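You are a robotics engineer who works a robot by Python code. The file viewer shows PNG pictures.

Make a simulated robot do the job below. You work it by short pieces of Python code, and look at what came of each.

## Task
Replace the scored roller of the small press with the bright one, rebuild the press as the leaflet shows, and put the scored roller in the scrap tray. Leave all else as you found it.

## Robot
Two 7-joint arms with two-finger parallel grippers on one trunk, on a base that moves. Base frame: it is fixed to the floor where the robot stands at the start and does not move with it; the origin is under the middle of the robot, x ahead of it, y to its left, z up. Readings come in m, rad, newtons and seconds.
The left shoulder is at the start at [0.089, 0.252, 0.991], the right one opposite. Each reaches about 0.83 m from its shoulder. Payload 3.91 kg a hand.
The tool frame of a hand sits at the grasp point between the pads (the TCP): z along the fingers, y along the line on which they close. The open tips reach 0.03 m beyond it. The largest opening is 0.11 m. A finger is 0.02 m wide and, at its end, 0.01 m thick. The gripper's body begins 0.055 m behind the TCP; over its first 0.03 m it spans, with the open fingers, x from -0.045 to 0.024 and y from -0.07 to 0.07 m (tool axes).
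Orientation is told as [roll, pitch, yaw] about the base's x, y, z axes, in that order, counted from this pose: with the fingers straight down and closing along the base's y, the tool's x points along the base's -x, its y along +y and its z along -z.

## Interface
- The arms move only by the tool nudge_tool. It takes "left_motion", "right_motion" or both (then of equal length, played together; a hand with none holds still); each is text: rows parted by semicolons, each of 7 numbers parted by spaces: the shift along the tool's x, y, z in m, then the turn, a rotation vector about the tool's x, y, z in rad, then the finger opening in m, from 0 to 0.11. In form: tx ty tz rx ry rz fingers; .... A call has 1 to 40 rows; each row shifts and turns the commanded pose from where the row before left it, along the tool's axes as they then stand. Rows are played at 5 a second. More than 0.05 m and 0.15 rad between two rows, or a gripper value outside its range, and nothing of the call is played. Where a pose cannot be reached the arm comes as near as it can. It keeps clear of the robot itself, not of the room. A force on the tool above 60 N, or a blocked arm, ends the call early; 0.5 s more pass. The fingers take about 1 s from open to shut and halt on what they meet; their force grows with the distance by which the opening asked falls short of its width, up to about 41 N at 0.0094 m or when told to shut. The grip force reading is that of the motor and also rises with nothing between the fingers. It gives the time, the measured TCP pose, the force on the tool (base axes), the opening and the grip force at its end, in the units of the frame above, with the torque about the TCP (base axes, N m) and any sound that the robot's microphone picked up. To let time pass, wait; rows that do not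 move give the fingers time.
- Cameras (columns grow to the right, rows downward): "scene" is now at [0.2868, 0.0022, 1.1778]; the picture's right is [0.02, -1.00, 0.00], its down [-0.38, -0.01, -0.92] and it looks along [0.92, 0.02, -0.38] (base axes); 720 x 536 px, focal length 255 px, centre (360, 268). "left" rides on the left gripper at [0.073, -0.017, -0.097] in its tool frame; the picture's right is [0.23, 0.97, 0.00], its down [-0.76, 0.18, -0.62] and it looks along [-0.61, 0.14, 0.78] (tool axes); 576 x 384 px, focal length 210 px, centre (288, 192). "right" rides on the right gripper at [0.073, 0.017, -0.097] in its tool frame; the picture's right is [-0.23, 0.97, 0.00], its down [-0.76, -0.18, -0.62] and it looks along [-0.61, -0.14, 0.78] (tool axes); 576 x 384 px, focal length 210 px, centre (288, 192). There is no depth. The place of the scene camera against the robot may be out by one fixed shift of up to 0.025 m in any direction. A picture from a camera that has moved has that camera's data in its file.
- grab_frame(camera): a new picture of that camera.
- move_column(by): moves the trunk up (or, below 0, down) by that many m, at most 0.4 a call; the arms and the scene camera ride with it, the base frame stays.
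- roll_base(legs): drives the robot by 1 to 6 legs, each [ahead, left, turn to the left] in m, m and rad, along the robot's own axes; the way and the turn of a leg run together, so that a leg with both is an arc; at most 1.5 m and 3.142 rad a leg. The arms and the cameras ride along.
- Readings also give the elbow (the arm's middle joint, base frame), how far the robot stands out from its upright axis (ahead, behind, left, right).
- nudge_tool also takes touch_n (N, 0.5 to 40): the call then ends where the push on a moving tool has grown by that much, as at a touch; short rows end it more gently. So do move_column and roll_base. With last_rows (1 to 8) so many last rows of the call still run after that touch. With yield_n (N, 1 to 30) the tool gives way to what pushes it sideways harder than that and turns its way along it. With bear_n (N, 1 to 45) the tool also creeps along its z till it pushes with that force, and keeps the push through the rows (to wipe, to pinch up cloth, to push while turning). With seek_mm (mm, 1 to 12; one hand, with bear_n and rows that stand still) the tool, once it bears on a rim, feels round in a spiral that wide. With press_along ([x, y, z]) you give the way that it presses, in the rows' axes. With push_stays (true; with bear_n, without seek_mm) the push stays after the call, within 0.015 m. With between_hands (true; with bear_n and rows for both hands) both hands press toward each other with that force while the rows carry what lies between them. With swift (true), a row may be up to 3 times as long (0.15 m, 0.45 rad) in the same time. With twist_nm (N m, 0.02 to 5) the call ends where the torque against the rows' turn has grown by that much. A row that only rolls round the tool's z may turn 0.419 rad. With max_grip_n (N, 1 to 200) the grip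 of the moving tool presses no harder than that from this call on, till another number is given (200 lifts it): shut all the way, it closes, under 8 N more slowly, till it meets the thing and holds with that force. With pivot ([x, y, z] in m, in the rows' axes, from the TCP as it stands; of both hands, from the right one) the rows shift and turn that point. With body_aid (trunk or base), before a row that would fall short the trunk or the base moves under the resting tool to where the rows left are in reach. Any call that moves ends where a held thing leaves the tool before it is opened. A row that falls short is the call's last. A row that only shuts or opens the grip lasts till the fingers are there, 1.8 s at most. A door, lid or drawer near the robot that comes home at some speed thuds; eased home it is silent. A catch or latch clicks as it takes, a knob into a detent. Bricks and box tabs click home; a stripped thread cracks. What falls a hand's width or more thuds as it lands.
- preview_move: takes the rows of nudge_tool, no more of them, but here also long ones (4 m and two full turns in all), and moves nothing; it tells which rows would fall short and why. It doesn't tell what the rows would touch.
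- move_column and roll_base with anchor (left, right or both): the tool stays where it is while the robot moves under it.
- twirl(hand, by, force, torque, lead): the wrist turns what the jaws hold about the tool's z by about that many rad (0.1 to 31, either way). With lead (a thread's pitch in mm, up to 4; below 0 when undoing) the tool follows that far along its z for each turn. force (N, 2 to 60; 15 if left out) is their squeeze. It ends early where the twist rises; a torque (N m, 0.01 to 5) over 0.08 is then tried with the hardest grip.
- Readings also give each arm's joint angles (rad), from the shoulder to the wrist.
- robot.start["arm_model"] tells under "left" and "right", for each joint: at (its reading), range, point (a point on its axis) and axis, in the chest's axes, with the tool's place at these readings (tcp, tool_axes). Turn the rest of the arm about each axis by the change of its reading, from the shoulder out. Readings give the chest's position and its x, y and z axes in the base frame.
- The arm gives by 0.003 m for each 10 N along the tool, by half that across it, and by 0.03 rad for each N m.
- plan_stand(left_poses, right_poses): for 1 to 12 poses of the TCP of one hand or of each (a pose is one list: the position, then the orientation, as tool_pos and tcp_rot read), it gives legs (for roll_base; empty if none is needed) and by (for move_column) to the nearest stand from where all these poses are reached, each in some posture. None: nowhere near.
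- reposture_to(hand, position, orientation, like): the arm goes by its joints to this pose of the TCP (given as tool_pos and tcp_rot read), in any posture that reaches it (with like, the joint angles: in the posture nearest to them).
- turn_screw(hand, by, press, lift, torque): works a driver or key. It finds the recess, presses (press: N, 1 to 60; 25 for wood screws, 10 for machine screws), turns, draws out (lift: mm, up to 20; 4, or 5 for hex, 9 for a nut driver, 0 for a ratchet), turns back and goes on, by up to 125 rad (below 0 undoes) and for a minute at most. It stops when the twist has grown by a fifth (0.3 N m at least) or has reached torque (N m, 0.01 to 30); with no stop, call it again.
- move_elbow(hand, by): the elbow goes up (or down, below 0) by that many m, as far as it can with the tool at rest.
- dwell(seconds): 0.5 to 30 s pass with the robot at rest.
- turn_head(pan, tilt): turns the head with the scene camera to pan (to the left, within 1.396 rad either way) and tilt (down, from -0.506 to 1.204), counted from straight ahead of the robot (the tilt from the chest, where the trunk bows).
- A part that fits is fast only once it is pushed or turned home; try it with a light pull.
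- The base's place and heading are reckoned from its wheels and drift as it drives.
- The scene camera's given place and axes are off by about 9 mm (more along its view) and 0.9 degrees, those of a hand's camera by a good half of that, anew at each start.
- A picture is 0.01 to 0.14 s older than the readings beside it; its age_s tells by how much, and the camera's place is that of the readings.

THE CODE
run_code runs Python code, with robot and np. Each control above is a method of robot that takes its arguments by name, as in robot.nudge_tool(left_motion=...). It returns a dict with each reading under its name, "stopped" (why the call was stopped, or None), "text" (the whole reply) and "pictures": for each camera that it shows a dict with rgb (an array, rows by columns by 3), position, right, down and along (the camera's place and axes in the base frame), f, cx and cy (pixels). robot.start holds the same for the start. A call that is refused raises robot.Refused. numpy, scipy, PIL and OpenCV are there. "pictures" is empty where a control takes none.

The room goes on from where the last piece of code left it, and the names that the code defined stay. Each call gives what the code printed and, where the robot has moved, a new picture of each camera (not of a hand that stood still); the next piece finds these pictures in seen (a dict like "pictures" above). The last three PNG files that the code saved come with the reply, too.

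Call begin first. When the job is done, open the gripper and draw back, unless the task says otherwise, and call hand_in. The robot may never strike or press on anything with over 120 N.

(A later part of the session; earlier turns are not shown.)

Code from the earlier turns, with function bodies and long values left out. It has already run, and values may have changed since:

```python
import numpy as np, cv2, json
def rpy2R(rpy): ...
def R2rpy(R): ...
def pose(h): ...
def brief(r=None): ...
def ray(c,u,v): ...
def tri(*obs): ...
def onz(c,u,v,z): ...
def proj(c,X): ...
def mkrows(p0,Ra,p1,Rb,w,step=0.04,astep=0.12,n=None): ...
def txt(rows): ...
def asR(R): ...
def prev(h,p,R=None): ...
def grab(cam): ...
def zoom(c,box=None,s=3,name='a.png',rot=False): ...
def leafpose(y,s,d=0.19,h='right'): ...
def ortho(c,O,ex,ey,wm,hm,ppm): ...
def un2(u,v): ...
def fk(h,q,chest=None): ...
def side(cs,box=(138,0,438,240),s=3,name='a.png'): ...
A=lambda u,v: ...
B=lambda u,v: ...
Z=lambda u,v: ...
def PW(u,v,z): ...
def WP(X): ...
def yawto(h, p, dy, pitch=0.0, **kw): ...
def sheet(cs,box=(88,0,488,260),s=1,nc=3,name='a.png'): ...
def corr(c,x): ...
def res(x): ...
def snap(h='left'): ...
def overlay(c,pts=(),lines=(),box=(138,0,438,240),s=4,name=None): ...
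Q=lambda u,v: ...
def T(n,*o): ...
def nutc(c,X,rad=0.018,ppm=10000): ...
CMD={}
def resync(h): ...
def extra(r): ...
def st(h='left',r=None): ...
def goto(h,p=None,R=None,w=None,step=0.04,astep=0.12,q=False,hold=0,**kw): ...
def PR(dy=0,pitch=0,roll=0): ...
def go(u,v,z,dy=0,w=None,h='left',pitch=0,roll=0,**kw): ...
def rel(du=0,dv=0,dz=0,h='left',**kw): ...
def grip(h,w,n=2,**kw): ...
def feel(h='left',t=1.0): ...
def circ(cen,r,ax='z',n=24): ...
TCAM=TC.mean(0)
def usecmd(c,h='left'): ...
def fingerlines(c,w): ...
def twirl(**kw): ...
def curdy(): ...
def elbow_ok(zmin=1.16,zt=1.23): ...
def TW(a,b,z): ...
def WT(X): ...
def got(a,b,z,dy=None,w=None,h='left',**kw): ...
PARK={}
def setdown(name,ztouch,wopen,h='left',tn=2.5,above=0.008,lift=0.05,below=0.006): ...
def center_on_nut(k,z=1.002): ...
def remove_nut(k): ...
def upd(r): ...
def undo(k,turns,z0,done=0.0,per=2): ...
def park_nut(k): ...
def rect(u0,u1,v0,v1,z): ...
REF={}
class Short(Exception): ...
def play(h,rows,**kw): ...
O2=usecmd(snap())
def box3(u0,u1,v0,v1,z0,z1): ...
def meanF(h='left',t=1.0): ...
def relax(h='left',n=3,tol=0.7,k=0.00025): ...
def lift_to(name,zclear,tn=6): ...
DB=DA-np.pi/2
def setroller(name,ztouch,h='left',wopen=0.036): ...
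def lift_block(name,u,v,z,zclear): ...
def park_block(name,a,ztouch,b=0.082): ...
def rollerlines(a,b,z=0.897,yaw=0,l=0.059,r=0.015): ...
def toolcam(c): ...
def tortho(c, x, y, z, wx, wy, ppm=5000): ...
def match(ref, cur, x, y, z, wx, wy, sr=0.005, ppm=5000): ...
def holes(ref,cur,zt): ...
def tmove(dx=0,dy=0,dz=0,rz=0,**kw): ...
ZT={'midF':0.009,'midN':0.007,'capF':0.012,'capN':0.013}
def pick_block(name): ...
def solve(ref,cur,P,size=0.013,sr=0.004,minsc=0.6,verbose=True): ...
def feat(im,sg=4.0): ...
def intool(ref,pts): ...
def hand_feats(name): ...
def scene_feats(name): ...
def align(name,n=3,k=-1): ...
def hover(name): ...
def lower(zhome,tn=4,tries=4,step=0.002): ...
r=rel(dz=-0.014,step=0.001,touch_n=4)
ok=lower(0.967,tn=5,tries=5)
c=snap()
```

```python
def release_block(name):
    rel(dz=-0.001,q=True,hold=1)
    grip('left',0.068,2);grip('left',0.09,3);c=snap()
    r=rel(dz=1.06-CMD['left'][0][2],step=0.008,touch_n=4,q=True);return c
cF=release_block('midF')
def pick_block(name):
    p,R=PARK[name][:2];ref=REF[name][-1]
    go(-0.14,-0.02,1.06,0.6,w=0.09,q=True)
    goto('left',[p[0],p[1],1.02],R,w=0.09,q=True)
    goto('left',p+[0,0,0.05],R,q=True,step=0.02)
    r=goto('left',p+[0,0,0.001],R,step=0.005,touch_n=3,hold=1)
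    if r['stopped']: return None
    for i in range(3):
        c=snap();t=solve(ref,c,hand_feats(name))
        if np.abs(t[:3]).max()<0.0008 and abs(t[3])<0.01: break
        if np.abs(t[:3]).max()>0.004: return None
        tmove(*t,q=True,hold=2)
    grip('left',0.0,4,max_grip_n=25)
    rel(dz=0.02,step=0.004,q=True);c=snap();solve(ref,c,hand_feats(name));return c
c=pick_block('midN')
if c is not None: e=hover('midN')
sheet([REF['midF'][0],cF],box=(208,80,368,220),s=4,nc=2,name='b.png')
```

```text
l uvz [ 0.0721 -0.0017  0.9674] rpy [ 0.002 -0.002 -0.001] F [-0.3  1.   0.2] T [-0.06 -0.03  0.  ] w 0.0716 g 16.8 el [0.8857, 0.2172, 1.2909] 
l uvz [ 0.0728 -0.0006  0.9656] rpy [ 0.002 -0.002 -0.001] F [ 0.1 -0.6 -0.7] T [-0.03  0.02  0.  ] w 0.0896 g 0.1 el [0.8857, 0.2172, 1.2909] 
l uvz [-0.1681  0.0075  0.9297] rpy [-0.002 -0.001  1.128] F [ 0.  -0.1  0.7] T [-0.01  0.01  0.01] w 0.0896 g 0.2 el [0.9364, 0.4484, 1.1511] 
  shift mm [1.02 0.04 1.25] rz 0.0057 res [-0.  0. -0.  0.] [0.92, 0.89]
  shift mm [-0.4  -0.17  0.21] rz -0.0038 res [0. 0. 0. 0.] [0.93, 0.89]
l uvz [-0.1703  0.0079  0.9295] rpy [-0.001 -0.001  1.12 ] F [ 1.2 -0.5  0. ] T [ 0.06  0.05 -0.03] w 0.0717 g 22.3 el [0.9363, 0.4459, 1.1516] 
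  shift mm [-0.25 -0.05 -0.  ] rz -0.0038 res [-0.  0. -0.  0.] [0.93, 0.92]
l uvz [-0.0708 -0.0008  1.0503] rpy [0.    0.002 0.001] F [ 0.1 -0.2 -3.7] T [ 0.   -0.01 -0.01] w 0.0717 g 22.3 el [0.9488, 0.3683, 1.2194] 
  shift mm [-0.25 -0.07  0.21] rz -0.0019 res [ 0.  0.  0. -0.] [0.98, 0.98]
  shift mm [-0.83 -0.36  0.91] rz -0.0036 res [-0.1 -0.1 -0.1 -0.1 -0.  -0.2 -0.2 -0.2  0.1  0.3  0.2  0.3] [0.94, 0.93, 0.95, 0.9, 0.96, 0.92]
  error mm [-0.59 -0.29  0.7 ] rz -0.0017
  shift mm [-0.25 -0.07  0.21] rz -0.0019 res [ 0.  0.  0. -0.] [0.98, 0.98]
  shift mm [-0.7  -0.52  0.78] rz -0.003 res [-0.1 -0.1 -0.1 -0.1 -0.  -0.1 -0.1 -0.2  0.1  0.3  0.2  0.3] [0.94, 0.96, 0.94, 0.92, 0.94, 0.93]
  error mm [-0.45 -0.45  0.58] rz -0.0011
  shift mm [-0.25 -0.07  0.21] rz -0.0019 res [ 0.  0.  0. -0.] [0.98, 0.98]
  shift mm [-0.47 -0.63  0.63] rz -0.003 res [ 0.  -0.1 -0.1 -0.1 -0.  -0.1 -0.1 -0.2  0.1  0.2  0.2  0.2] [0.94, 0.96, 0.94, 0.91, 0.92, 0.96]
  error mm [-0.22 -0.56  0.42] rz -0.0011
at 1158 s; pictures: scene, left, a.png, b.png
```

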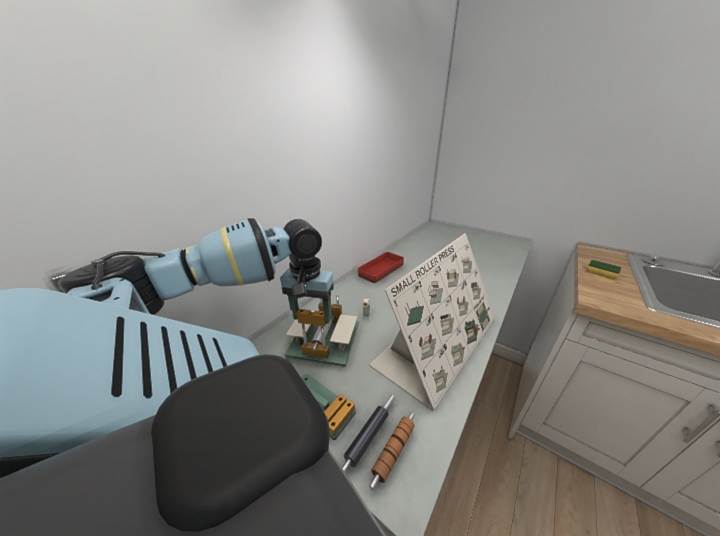

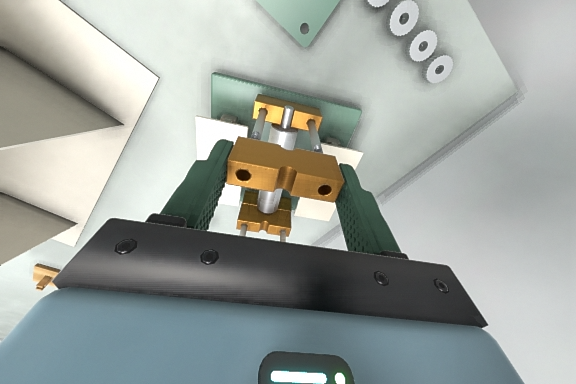

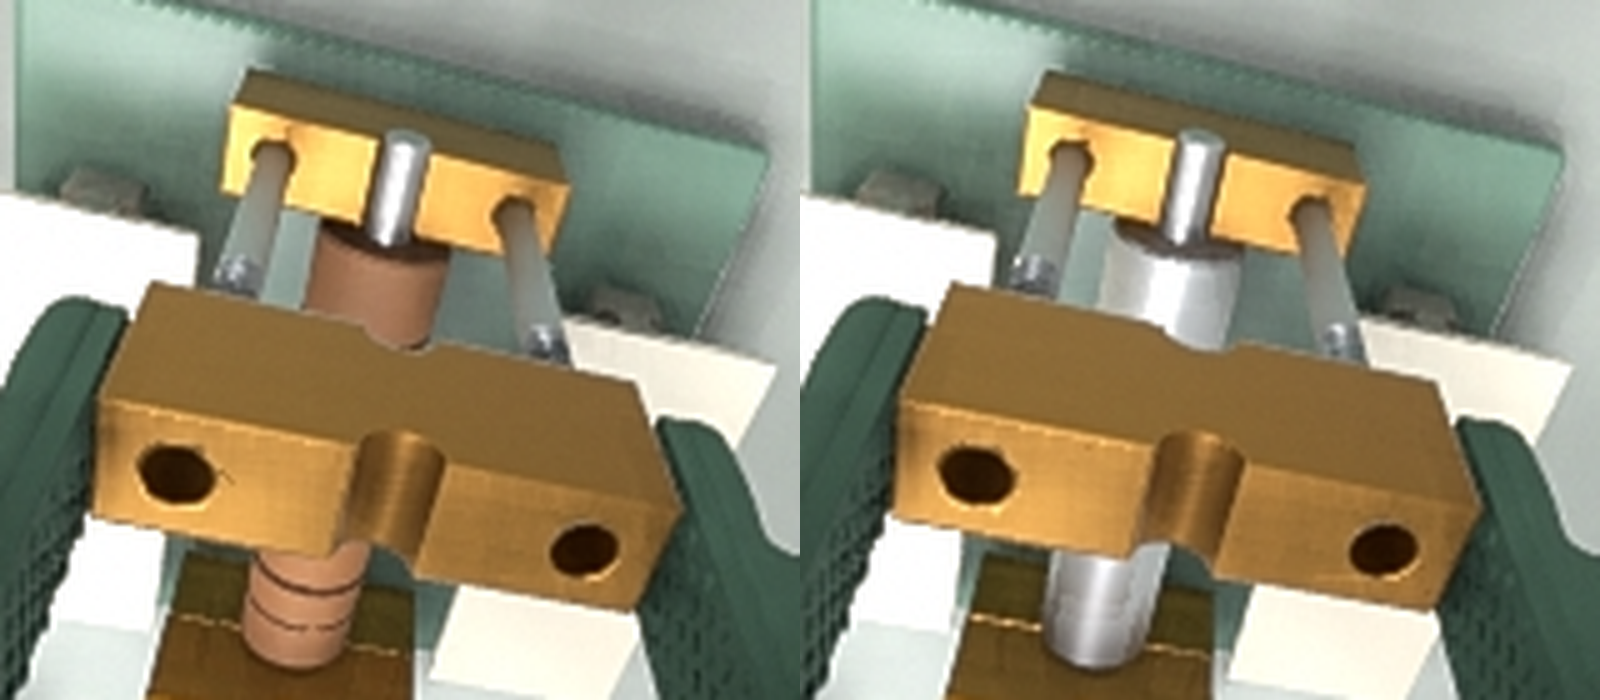

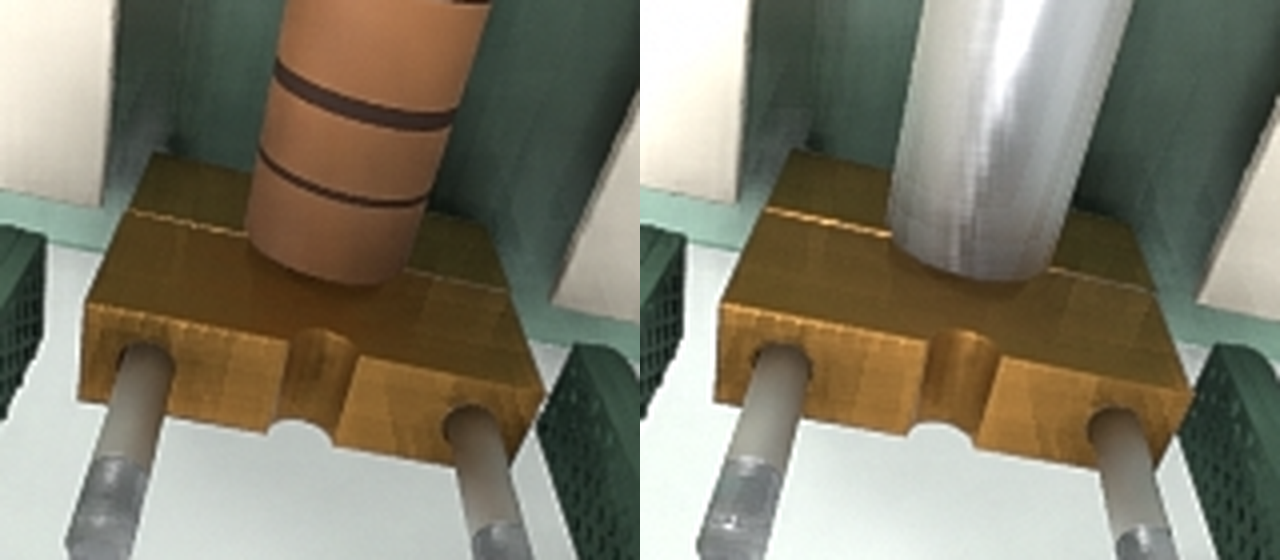

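```python
rel(dz=-0.004,step=0.002,touch_n=3,hold=1)
c,e=align('midN',n=1,k=-2)
r=rel(dz=-0.012,step=0.001,touch_n=4)
relax(tol=1.0,n=2)
z=CMD['left'][0][2];ok=False
if z<1.039: ok=lower(0.966,tn=5,tries=5)
feel();c=snap();print(ok)
sheet([REF['midN'][1],c],box=(208,80,368,220),s=5,nc=2)
```

```text
l uvz [-0.0702 -0.0019  1.0463] rpy [0.    0.002 0.001] F [ 0.  -0.6 -3.6] T [ 0.   -0.01  0.02] w 0.0717 g 21.6 el [0.9516, 0.366, 1.2232] 
  shift mm [-0.2  -0.07  0.21] rz -0.0038 res [ 0. -0.  0. -0.] [0.98, 0.98]
  shift mm [0.59 1.02 0.31] rz -0.0025 res [-0.  -0.   0.  -0.2  0.  -0.  -0.2 -0.1 -0.   0.1  0.1  0.2] [0.95, 0.92, 0.96, 0.93, 0.97, 0.91]
  error mm [0.79 1.09 0.1 ] rz 0.0014
l uvz [-0.0699 -0.0004  1.0332] rpy [0.    0.002 0.001] F [-0.5 -0.3 -3.1] T [ 0.02 -0.01  0.01] w 0.0717 g 21.8 el [0.9499, 0.3687, 1.2216] 
  F [-0.1 -0.3 -3.9]
l uvz [-0.0705 -0.0013  1.025 ] rpy [0.    0.002 0.001] F [ 0.3  0.2 -2.5] T [ 0.   -0.04  0.  ] w 0.0717 g 22.1 el [0.9499, 0.3687, 1.2216] stopped in row 7 (left hand): the force on the tool changed by as much as was asked; the commanded pose now lies on the row's line, as far along as the tool got
  F [-0.2  0.1 -2.1]
l uvz [-0.0706 -0.0012  1.0246] rpy [0.    0.004 0.001] F [ 0.6  0.1 -3. ] T [ 0.05 -0.01  0.  ] w 0.0717 g 22.2 el [0.9489, 0.3709, 1.2196] stopped in row 3 (left hand): the force on the tool changed by as much as was asked; the commanded pose now lies on the row's line, as far along as the tool got
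  F [-0.9 -0.4 -3.9]
  F [-0.6 -0.4 -2.8]
l uvz [-0.0705 -0.0009  0.9668] rpy [0.    0.002 0.001] F [ 0.3 -0.5 -2.7] T [-0.02  0.01  0.01] w 0.0717 g 22.3 el [0.9516, 0.3571, 1.2234] stopped in row 32 (left hand): the force on the tool changed by as much as was asked; the commanded pose now lies on the row's line, as far along as the tool got
l uvz [-0.0705 -0.0009  0.9668] rpy [0.    0.002 0.001] F [ 0.6 -0.4 -1.8] T [-0.02  0.03  0.  ] w 0.0717 g 22.5 el [0.9516, 0.3571, 1.2234] 
True
at 1179 s; pictures: scene, left, a.png
```

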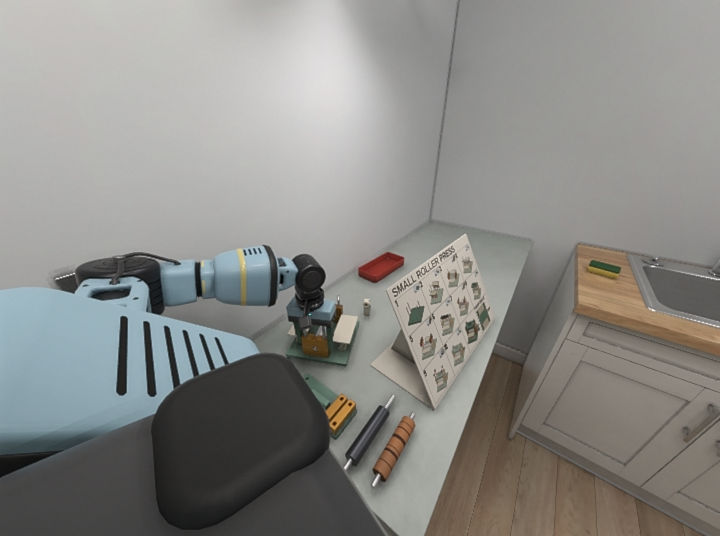

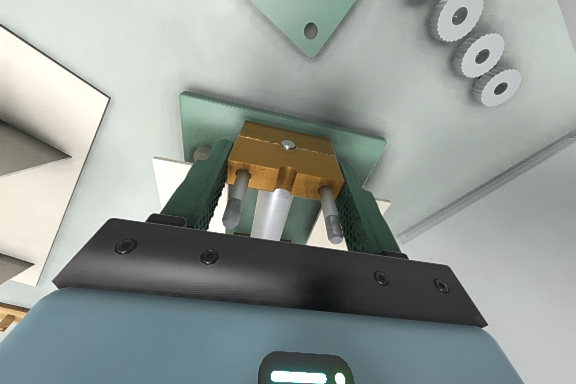

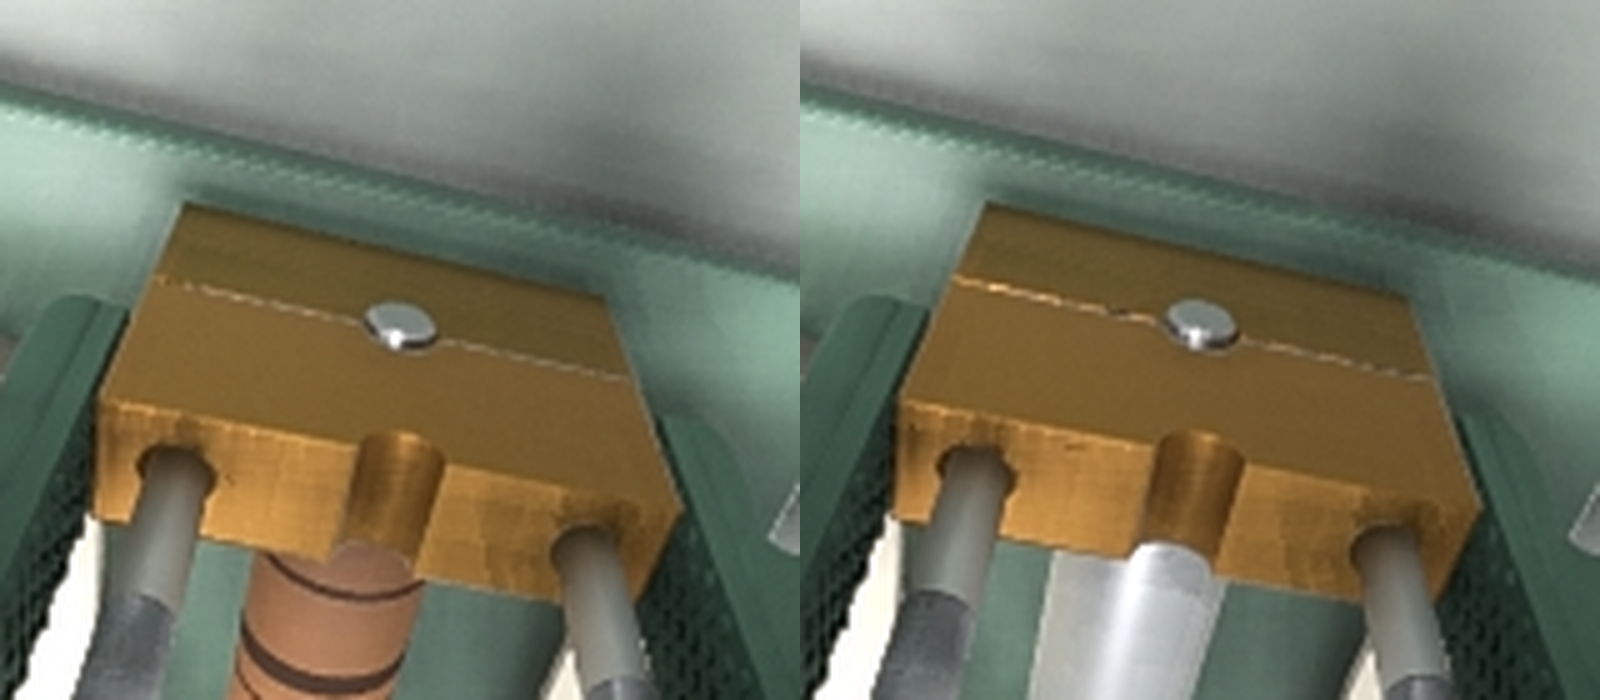

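```python
cN=release_block('midN')
go(-0.16,-0.04,1.06,-0.2,w=0.041,q=True)
p,R=PARK['black'][:2]
goto('left',[p[0],p[1],1.0],R,q=True)
goto('left',p+[0,0,0.04],R,q=True,hold=1,step=0.02)
c0_=usecmd(snap());overlay(c0_,[],rollerlines(0.16,0.087),box=(188,0,448,240),s=3,name='b.png')
r=goto('left',p+[0,0,0.0005],R,step=0.004,touch_n=2.5,hold=1)
c=snap()
RF=[(0.063,0,0.019),(0.083,0,0.019),(0.063,-0.013,0.019),(0.063,0.013,0.019)]
t=solve(PARK['black'][3],c,RF)
sheet([REF['black'][1],PARK['black'][3],c],box=(228,0,388,240),s=3.5,nc=3)
```

```text
l uvz [-0.0705 -0.0009  0.9668] rpy [-0.002  0.002  0.001] F [-0.3  0.2 -0.3] T [ 0.02 -0.02 -0.04] w 0.0718 g 16.6 el [0.9516, 0.3571, 1.2234] 
l uvz [-0.0701 -0.0005  0.9658] rpy [-0.002  0.002  0.001] F [ 0.6 -0.5  0. ] T [-0.01  0.03  0.  ] w 0.0897 g 0.0 el [0.9516, 0.3571, 1.2234] 
l uvz [-0.2471 -0.1751  0.9141] rpy [ 0.    -0.001 -0.434] F [ 0.3  0.4 -0.2] T [-0.04  0.03 -0.01] w 0.0417 g 0.0 el [0.8534, 0.1807, 1.3197] 
  shift mm [-0.51 -1.28 -2.01] rz 0.0016 res [ 0.1 -0.1 -0.2 -0.   0.  -0.1 -0.   0.2] [0.98, 0.95, 0.98, 0.95]
at 1193 s; pictures: scene, left, b.png, a.png
```

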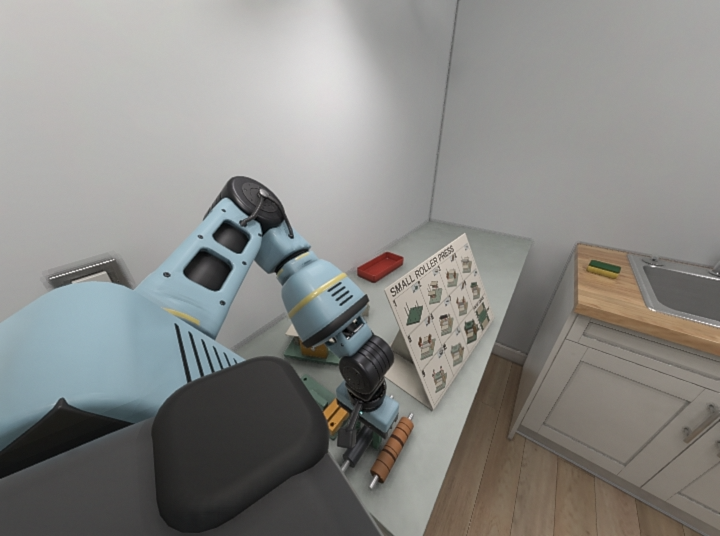

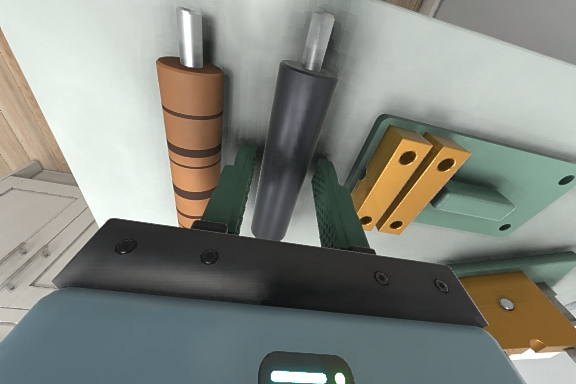

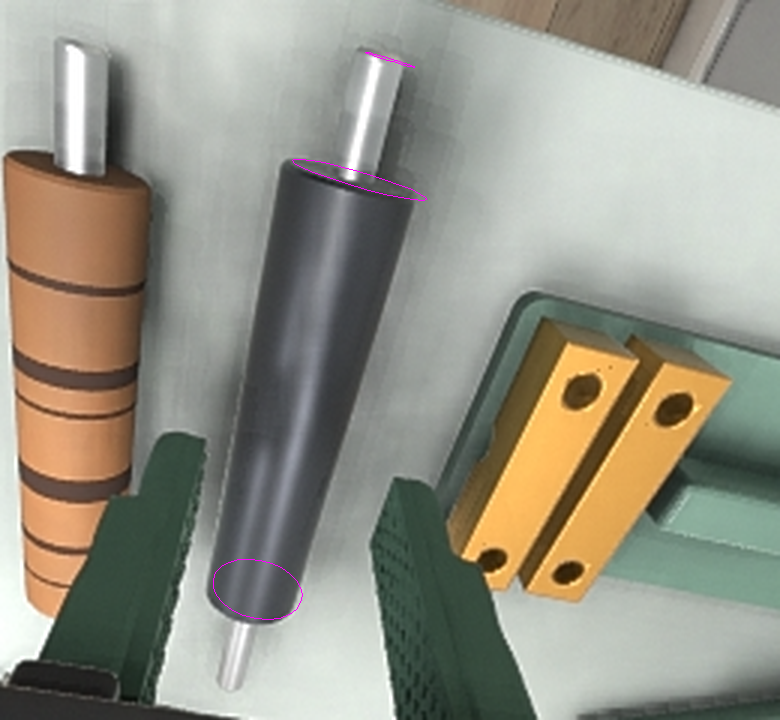

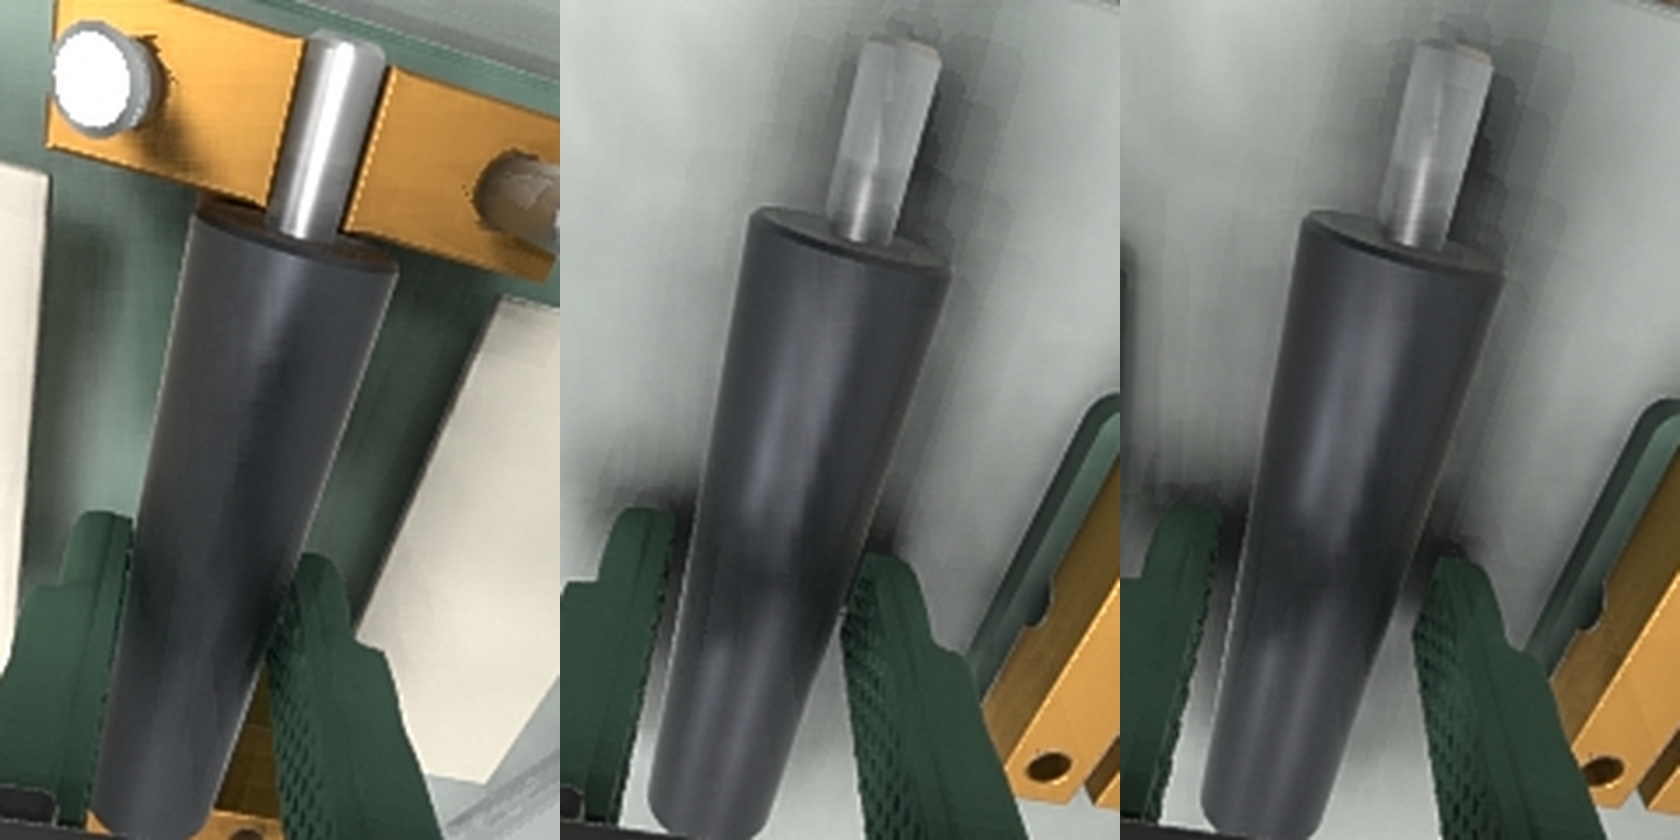

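```python
tmove(-0.001,-0.0012,-0.0012,q=True,hold=2)
grip('left',0.0,4,max_grip_n=200)
rel(dz=0.03,step=0.005,q=True);feel()
got(0.17,0.095,1.04,DB,step=0.02,q=True)
go(-0.14,-0.03,1.06,-0.1,q=True,step=0.02,astep=0.06)
ref=REF['black'][3];print([WP(x['tp']) for x in REF['black']])
goto('left',[*ref['tp'][:2],1.06],ref['tR'],step=0.02,astep=0.06,hold=1,q=True)
r=goto('left',ref['tp'],ref['tR'],step=0.005,touch_n=4,hold=2)
c=snap()
th=solve(ref,c,RF)
SF=[(-0.0785,-0.0365,0.959),(-0.0625,-0.0365,0.959),(-0.0625,0.0365,0.959),(-0.0555,-0.038,0.942),(-0.0555,0.038,0.942),(0.0555,-0.088,0.942),(0.0555,0.088,0.942)]
ts=solve(ref,c,intool(ref,SF));print((ts-th)*1000)
sheet([ref,c],box=(228,0,388,240),s=4,nc=2)
```

```text
l uvz [-0.2469 -0.1769  0.9156] rpy [ 0.    -0.003 -0.434] F [0.4 0.6 1. ] T [ 0.21  0.27 -0.08] w 0.0289 g 41.3 el [0.8496, 0.1828, 1.3171] 
l uvz [-0.2472 -0.1754  0.9456] rpy [ 0.    -0.003 -0.434] F [-0.8 -0.2 -6.8] T [-0.02 -0.05 -0.02] w 0.0289 g 40.8 el [0.8598, 0.1981, 1.3363] 
[array([ 0.003 , -0.0007,  0.978 ]), array([0.0036, 0.    , 0.978 ]), array([0.0036, 0.    , 0.988 ]), array([0.0036, 0.    , 0.998 ]), array([0.0036, 0.    , 1.    ])]
l uvz [0.0047 0.0002 0.9976] rpy [ 0.002 -0.002 -0.   ] F [-1.4 -0.1 -6.8] T [-0.01 -0.   -0.02] w 0.0289 g 40.7 el [0.9333, 0.3007, 1.282] 
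  shift mm [-0.09 -0.79 -0.99] rz 0.0091 res [-0.2 -0.1  0.   0.2  0.2 -0. ] [0.89, 0.94, 0.58, 0.86]
  shift mm [-0.69 -0.55  0.63] rz 0.0014 res [-0.6 -0.1  0.5 -0.   0.1 -0.1  0.3  0.1  0.1 -0.1  0.1  0.2 -0.4  0.1] [0.98, 0.83, 0.88, 0.91, 0.92, 0.95, 0.96]
[-0.6004  0.2358  1.6158 -7.6559]
at 1208 s; pictures: scene, left, a.png
```

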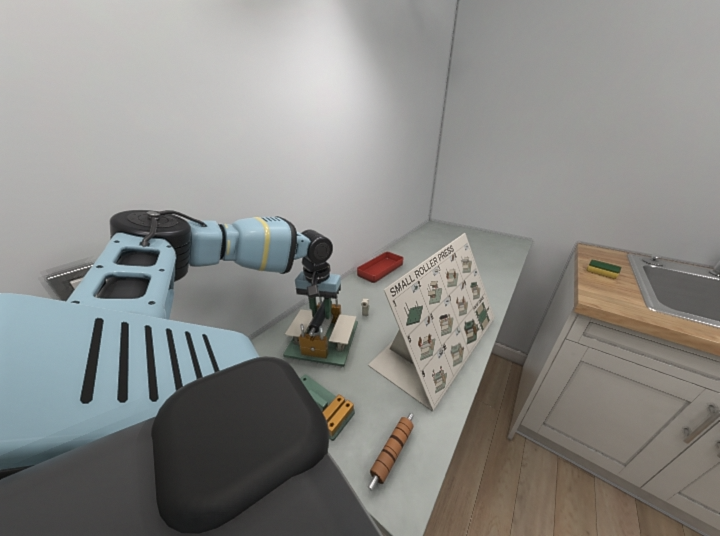

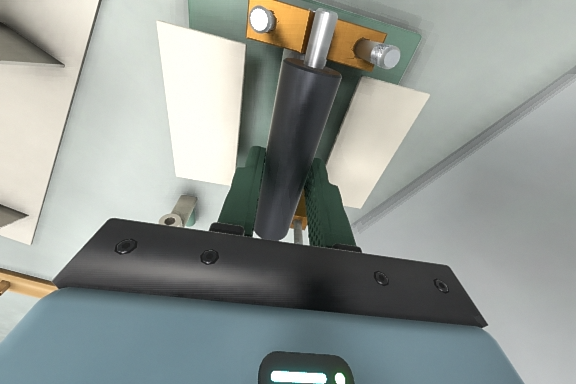

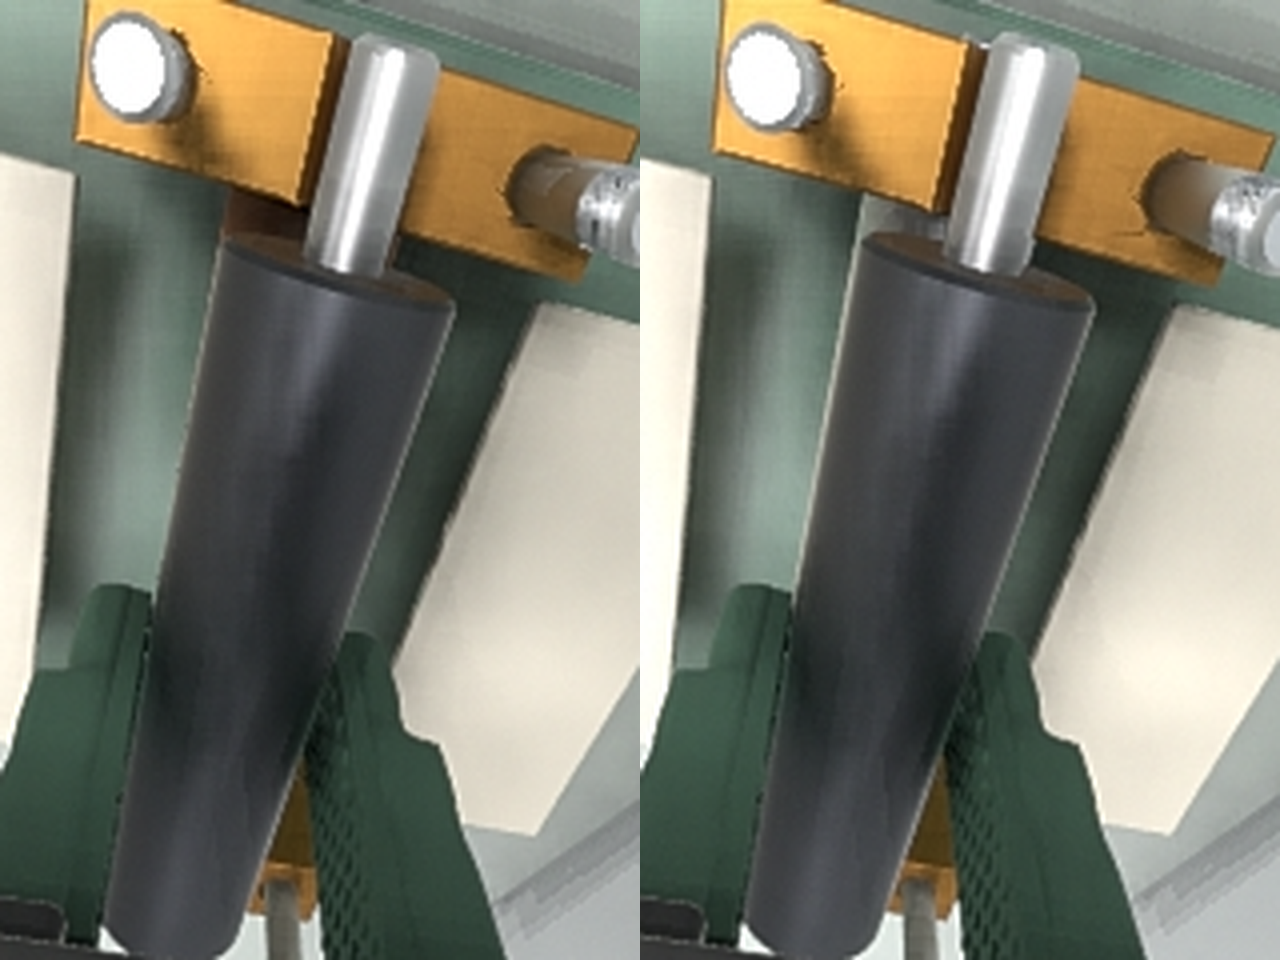

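```python
rel(du=0.0002,dv=-0.0004,dz=-0.008,step=0.002,touch_n=4,q=True)
r=rel(dz=-0.018,step=0.001,touch_n=6);feel()
c=snap();sheet([REF['black'][1],c],box=(228,0,388,240),s=4,nc=2,name='b.png')
if r['stopped'] and CMD['left'][0][2]<0.9805:
    rel(dz=-0.0008,q=True,hold=1)
    grip('left',0.028,2);grip('left',0.04,3)
    rel(dz=0.08,step=0.006,touch_n=4,q=True)
    go(-0.01,0,1.06,0,w=0.1,hold=3,q=True);c=snap()
    sheet([O2,c],box=(228,0,388,240),s=4,nc=2)
```

```text
l uvz [0.0038 0.     0.9795] rpy [ 0.002  0.    -0.   ] F [-0.1 -0.8 -5.5] T [ 0.    0.07 -0.01] w 0.0289 g 41.4 el [0.9327, 0.2969, 1.2828] stopped in row 15 (left hand): the force on the tool changed by as much as was asked; the commanded pose now lies on the row's line, as far along as the tool got
l uvz [0.0038 0.0003 0.9795] rpy [0.002 0.    0.002] F [ 0.  -0.4 -6.1] T [-0.04  0.06  0.03] w 0.0289 g 41.1 el [0.9327, 0.2969, 1.2828] 
l uvz [0.0039 0.0002 0.9795] rpy [ 0.002  0.    -0.   ] F [-0.2 -0.5 -2.6] T [-0.01  0.01 -0.05] w 0.0292 g 5.9 el [0.9296, 0.2917, 1.284] 
l uvz [0.0038 0.0003 0.9795] rpy [ 0.     0.    -0.002] F [-0.5  0.5  0.2] T [-0.   -0.02  0.  ] w 0.0402 g 0.0 el [0.9296, 0.2917, 1.284]
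at 1222 s; pictures: scene, left, b.png, a.png
```

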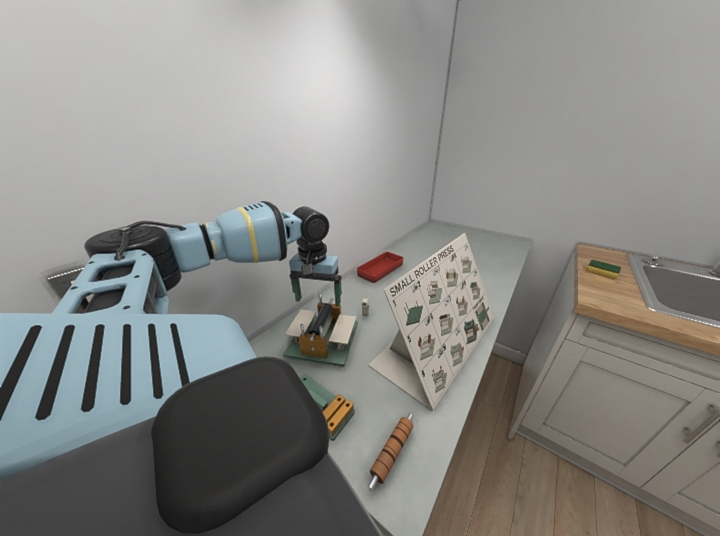

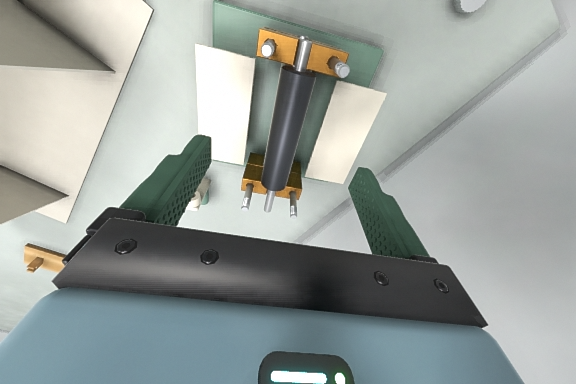

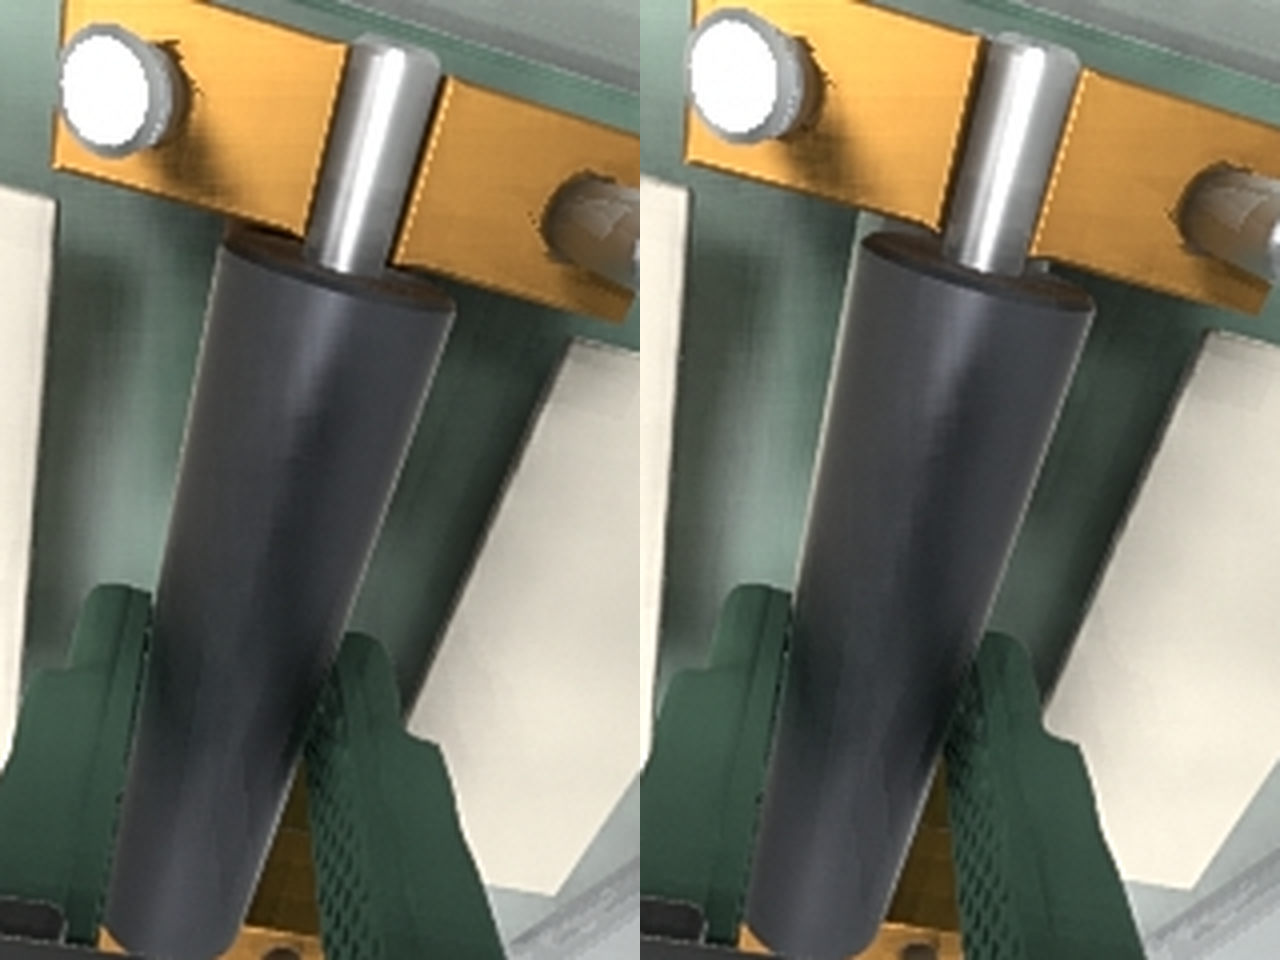

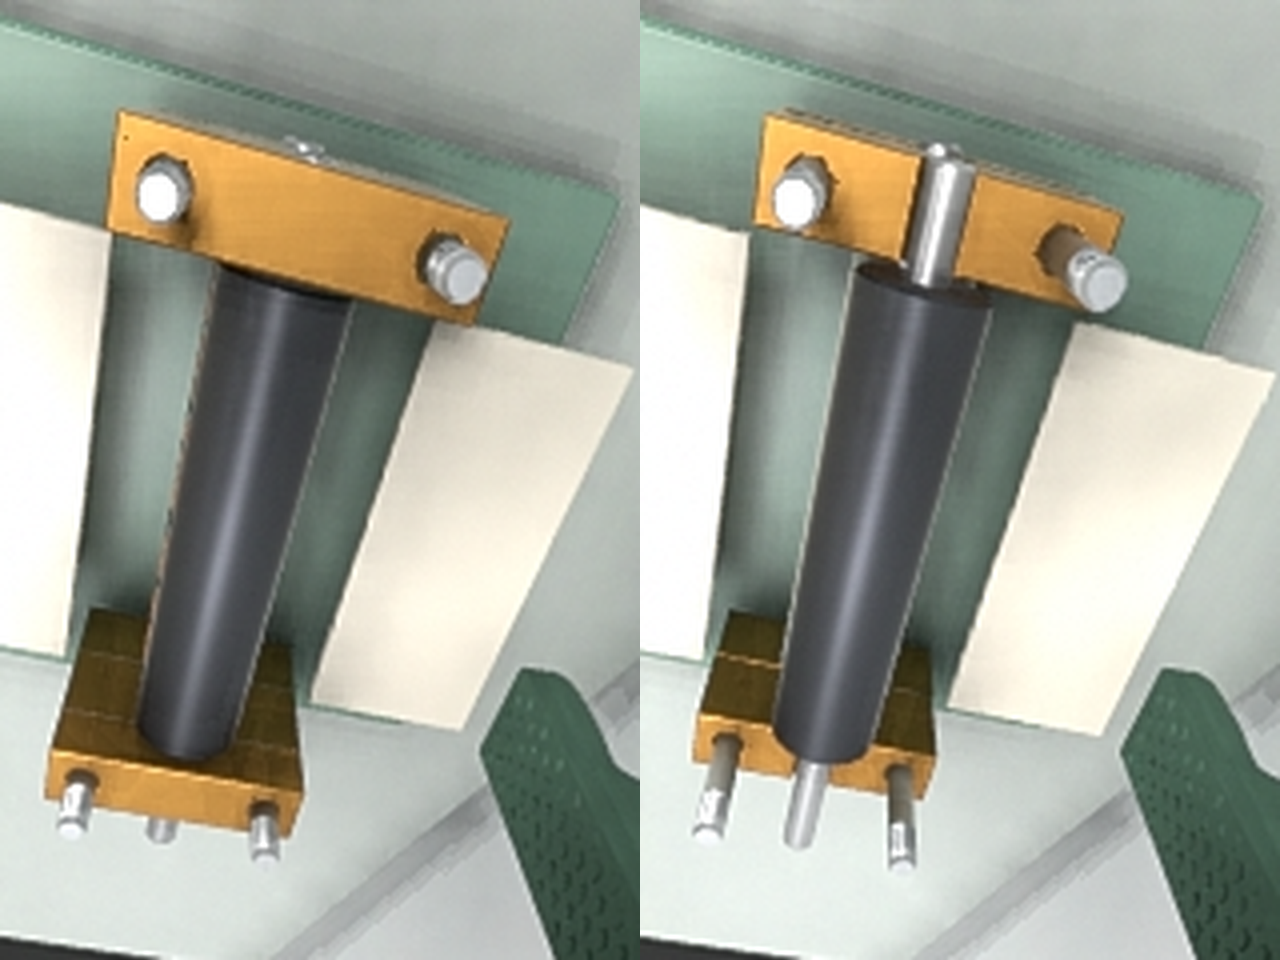

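```python
def hover(name):
    ref=REF[name][-1]
    rel(dz=1.06-CMD['left'][0][2],q=True,step=0.02)
    go(-0.14,-0.02,1.06,0.6,q=True,step=0.03,astep=0.1)
    goto('left',[*ref['tp'][:2],1.06],ref['tR'],q=True,step=0.03,astep=0.1,hold=1)
    goto('left',ref['tp'],ref['tR'],step=0.004,touch_n=3,hold=2)
    c,e=align(name,n=1)
    dz=REF[name][-2]['tp'][2]-ref['tp'][2]
    rel(dz=dz,step=0.002,touch_n=3,hold=2,q=True)
    c,e=align(name,n=1,k=-2)
    sheet([REF[name][-2],c],box=(208,80,368,220),s=5,nc=2);return e
c=pick_block('capN')
if c is not None: e=hover('capN')
```

```text
l uvz [-0.2277 -0.116   0.9249] rpy [0.003 0.004 1.133] F [ 0.3 -0.1 -0.5] T [-0.03 -0.01  0.  ] w 0.0901 g 0.1 el [0.9186, 0.2694, 1.2863] 
  shift mm [-1.63 -0.62  0.88] rz -0.0038 res [ 0.  0.  0. -0.] [0.9, 0.94]
  shift mm [0.1  0.43 0.22] rz -0.0038 res [0. 0. 0. 0.] [0.9, 0.92]
l uvz [-0.227  -0.1138  0.9244] rpy [0.003 0.004 1.133] F [ 0.2 -0.3 -0.3] T [-0.03  0.02 -0.01] w 0.0719 g 23.6 el [0.9211, 0.273, 1.2825] 
  shift mm [0.3  0.05 0.  ] rz -0.0057 res [0. 0. 0. 0.] [0.89, 0.92]
l uvz [-0.0718 -0.0001  1.0373] rpy [ 0.     0.    -0.002] F [-0.3  0.2 -0.9] T [-0.01 -0.02 -0.01] w 0.0719 g 24.1 el [0.9481, 0.3693, 1.2038] 
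  shift mm [0.15 0.03 0.22] rz -0.0057 res [ 0.  0.  0. -0.] [0.99, 0.96]
  shift mm [-0.83  0.11 -1.87] rz -0.0009 res [ 0.1 -0.1 -0.  -0.1  0.2 -0.   0.  -0.1 -0.2  0.1 -0.1  0.3] [0.96, 0.93, 0.96, 0.95, 0.96, 0.92]
  error mm [-0.98  0.08 -2.09] rz 0.0048
  shift mm [0.15 0.03 0.22] rz -0.0057 res [ 0.  0.  0. -0.] [0.99, 0.96]
  shift mm [ 0.35 -0.19 -1.08] rz -0.0005 res [ 0.1 -0.1 -0.2 -0.1  0.3 -0.1 -0.1 -0.1 -0.2  0.1  0.1  0.2] [0.92, 0.94, 0.96, 0.95, 0.94, 0.94]
  error mm [ 0.2  -0.22 -1.3 ] rz 0.0053
at 1244 s; pictures: scene, left, a.png
```

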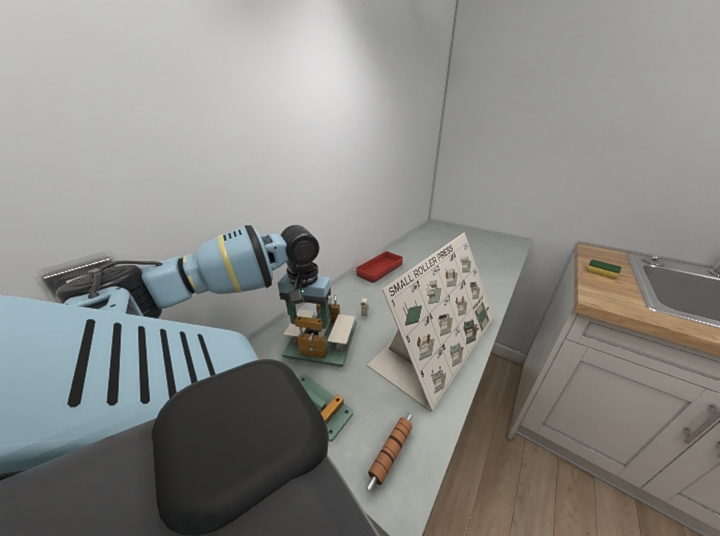

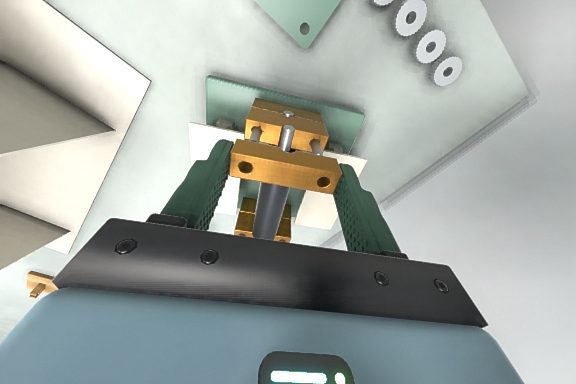

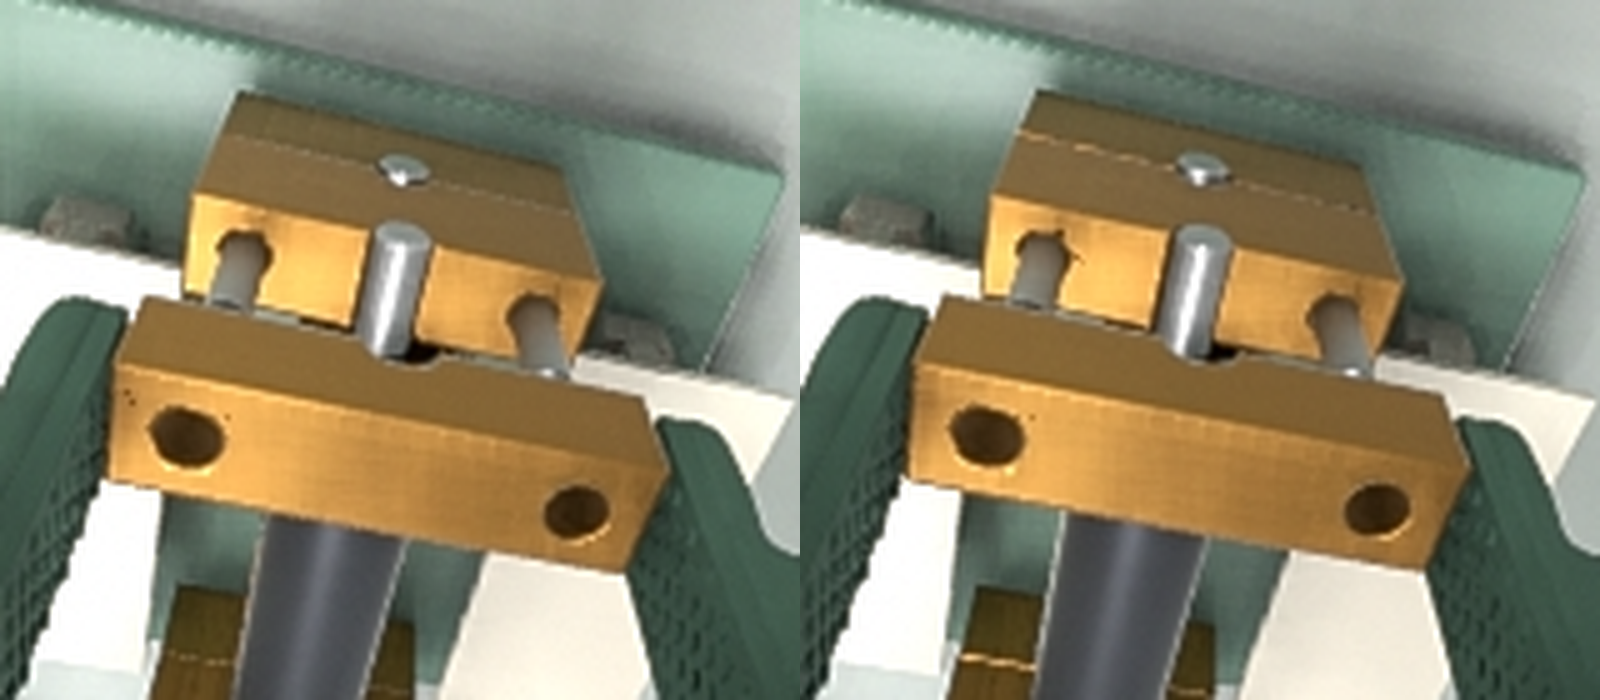

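```python
r=rel(dz=-0.008,step=0.001,touch_n=4)
relax(tol=1.0,n=2)
ok=lower(0.993,tn=5,tries=5)
feel();c=snap();print(ok)
if ok:
    cc=release_block('capN')
    sheet([REF['capN'][0],cc],box=(208,80,368,220),s=5,nc=2,name='b.png')
    c=pick_block('capF')
    if c is not None: e=hover('capF')
```

```text
l uvz [-0.0694 -0.0003  1.0248] rpy [-0.     0.002 -0.002] F [ 0.2  0.6 -1.9] T [0.02 0.01 0.04] w 0.0719 g 24.1 el [0.9464, 0.3687, 1.2004] 
  F [-0.3  0.2 -1.9]
l uvz [-0.0692 -0.0012  0.9946] rpy [-0.     0.002 -0.002] F [ 0.1  0.  -2.8] T [-0.02  0.    0.  ] w 0.0719 g 24.5 el [0.9487, 0.3667, 1.201] stopped in row 19 (left hand): the force on the tool changed by as much as was asked; the commanded pose now lies on the row's line, as far along as the tool got
l uvz [-0.0691 -0.0013  0.9946] rpy [-0.     0.002 -0.002] F [-0.2  0.7 -1.4] T [-0.02  0.   -0.01] w 0.0719 g 23.6 el [0.9487, 0.3667, 1.201] 
True
l uvz [-0.069  -0.0013  0.9943] rpy [ 0.002  0.002 -0.003] F [0.2 0.7 0.8] T [ 0.05 -0.02 -0.01] w 0.0715 g 17.0 el [0.95, 0.3678, 1.2038] 
l uvz [-0.0689 -0.0012  0.9943] rpy [ 0.002  0.002 -0.003] F [-0.3 -0.7 -0.7] T [0.01 0.01 0.01] w 0.0896 g 0.1 el [0.95, 0.3678, 1.2038] 
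l uvz [-0.2161 -0.0922  0.9222] rpy [-0.003  0.     1.127] F [-0.8 -0.2  0.4] T [-0.01 -0.   -0.01] w 0.0896 g 0.0 el [0.9421, 0.3156, 1.2471] 
  shift mm [-0.87  0.92  1.53] rz 0.0038 res [0. 0. 0. 0.] [0.94, 0.96]
  shift mm [ 0.4  -0.03 -0.22] rz -0.0 res [-0. -0. -0. -0.] [0.93, 0.94]
l uvz [-0.2158 -0.0906  0.9204] rpy [-0.002  0.001  1.121] F [-0.6 -0.7  0.9] T [0.03 0.04 0.01] w 0.0714 g 23.3 el [0.9412, 0.3207, 1.2496] 
  shift mm [0.25 0.05 0.  ] rz -0.0076 res [-0.  0. -0.  0.] [0.92, 0.95]
l uvz [ 0.0697 -0.0013  1.0359] rpy [0.    0.004 0.007] F [ 0.4 -1.7 -2.4] T [-0.03 -0.01 -0.01] w 0.0714 g 23.3 el [0.9056, 0.2421, 1.3014] 
  shift mm [0.2  0.03 0.22] rz -0.0038 res [-0.  0. -0.  0.] [0.96, 0.96]
  shift mm [-1.54  0.71 -0.52] rz 0.0007 res [ 0.3  0.  -0.  -0.   0.2  0.2 -0.   0.2 -0.2 -0.1 -0.2 -0.2  0.   0.  -0.1 -0.2] [0.87, 0.79, 0.9, 0.91, 0.82, 0.97, 0.88, 0.97]
  error mm [-1.74  0.67 -0.74] rz 0.0046
  shift mm [ 0.4   0.05 -0.  ] rz -0.0057 res [-0.  0. -0.  0.] [0.95, 0.96]
  shift mm [ 1.   -0.05 -0.06] rz -0.0081 res [ 0.1 -0.  -0.1  0.   0.2  0.1  0.2  0.1  0.1 -0.  -0.4 -0.1 -0.1 -0.  -0.3 -0.1] [0.9, 0.81, 0.93, 0.94, 0.82, 0.96, 0.79, 0.98]
  error mm [ 0.6  -0.1  -0.06] rz -0.0023
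at 1281 s; pictures: scene, left, b.png, a.png
```

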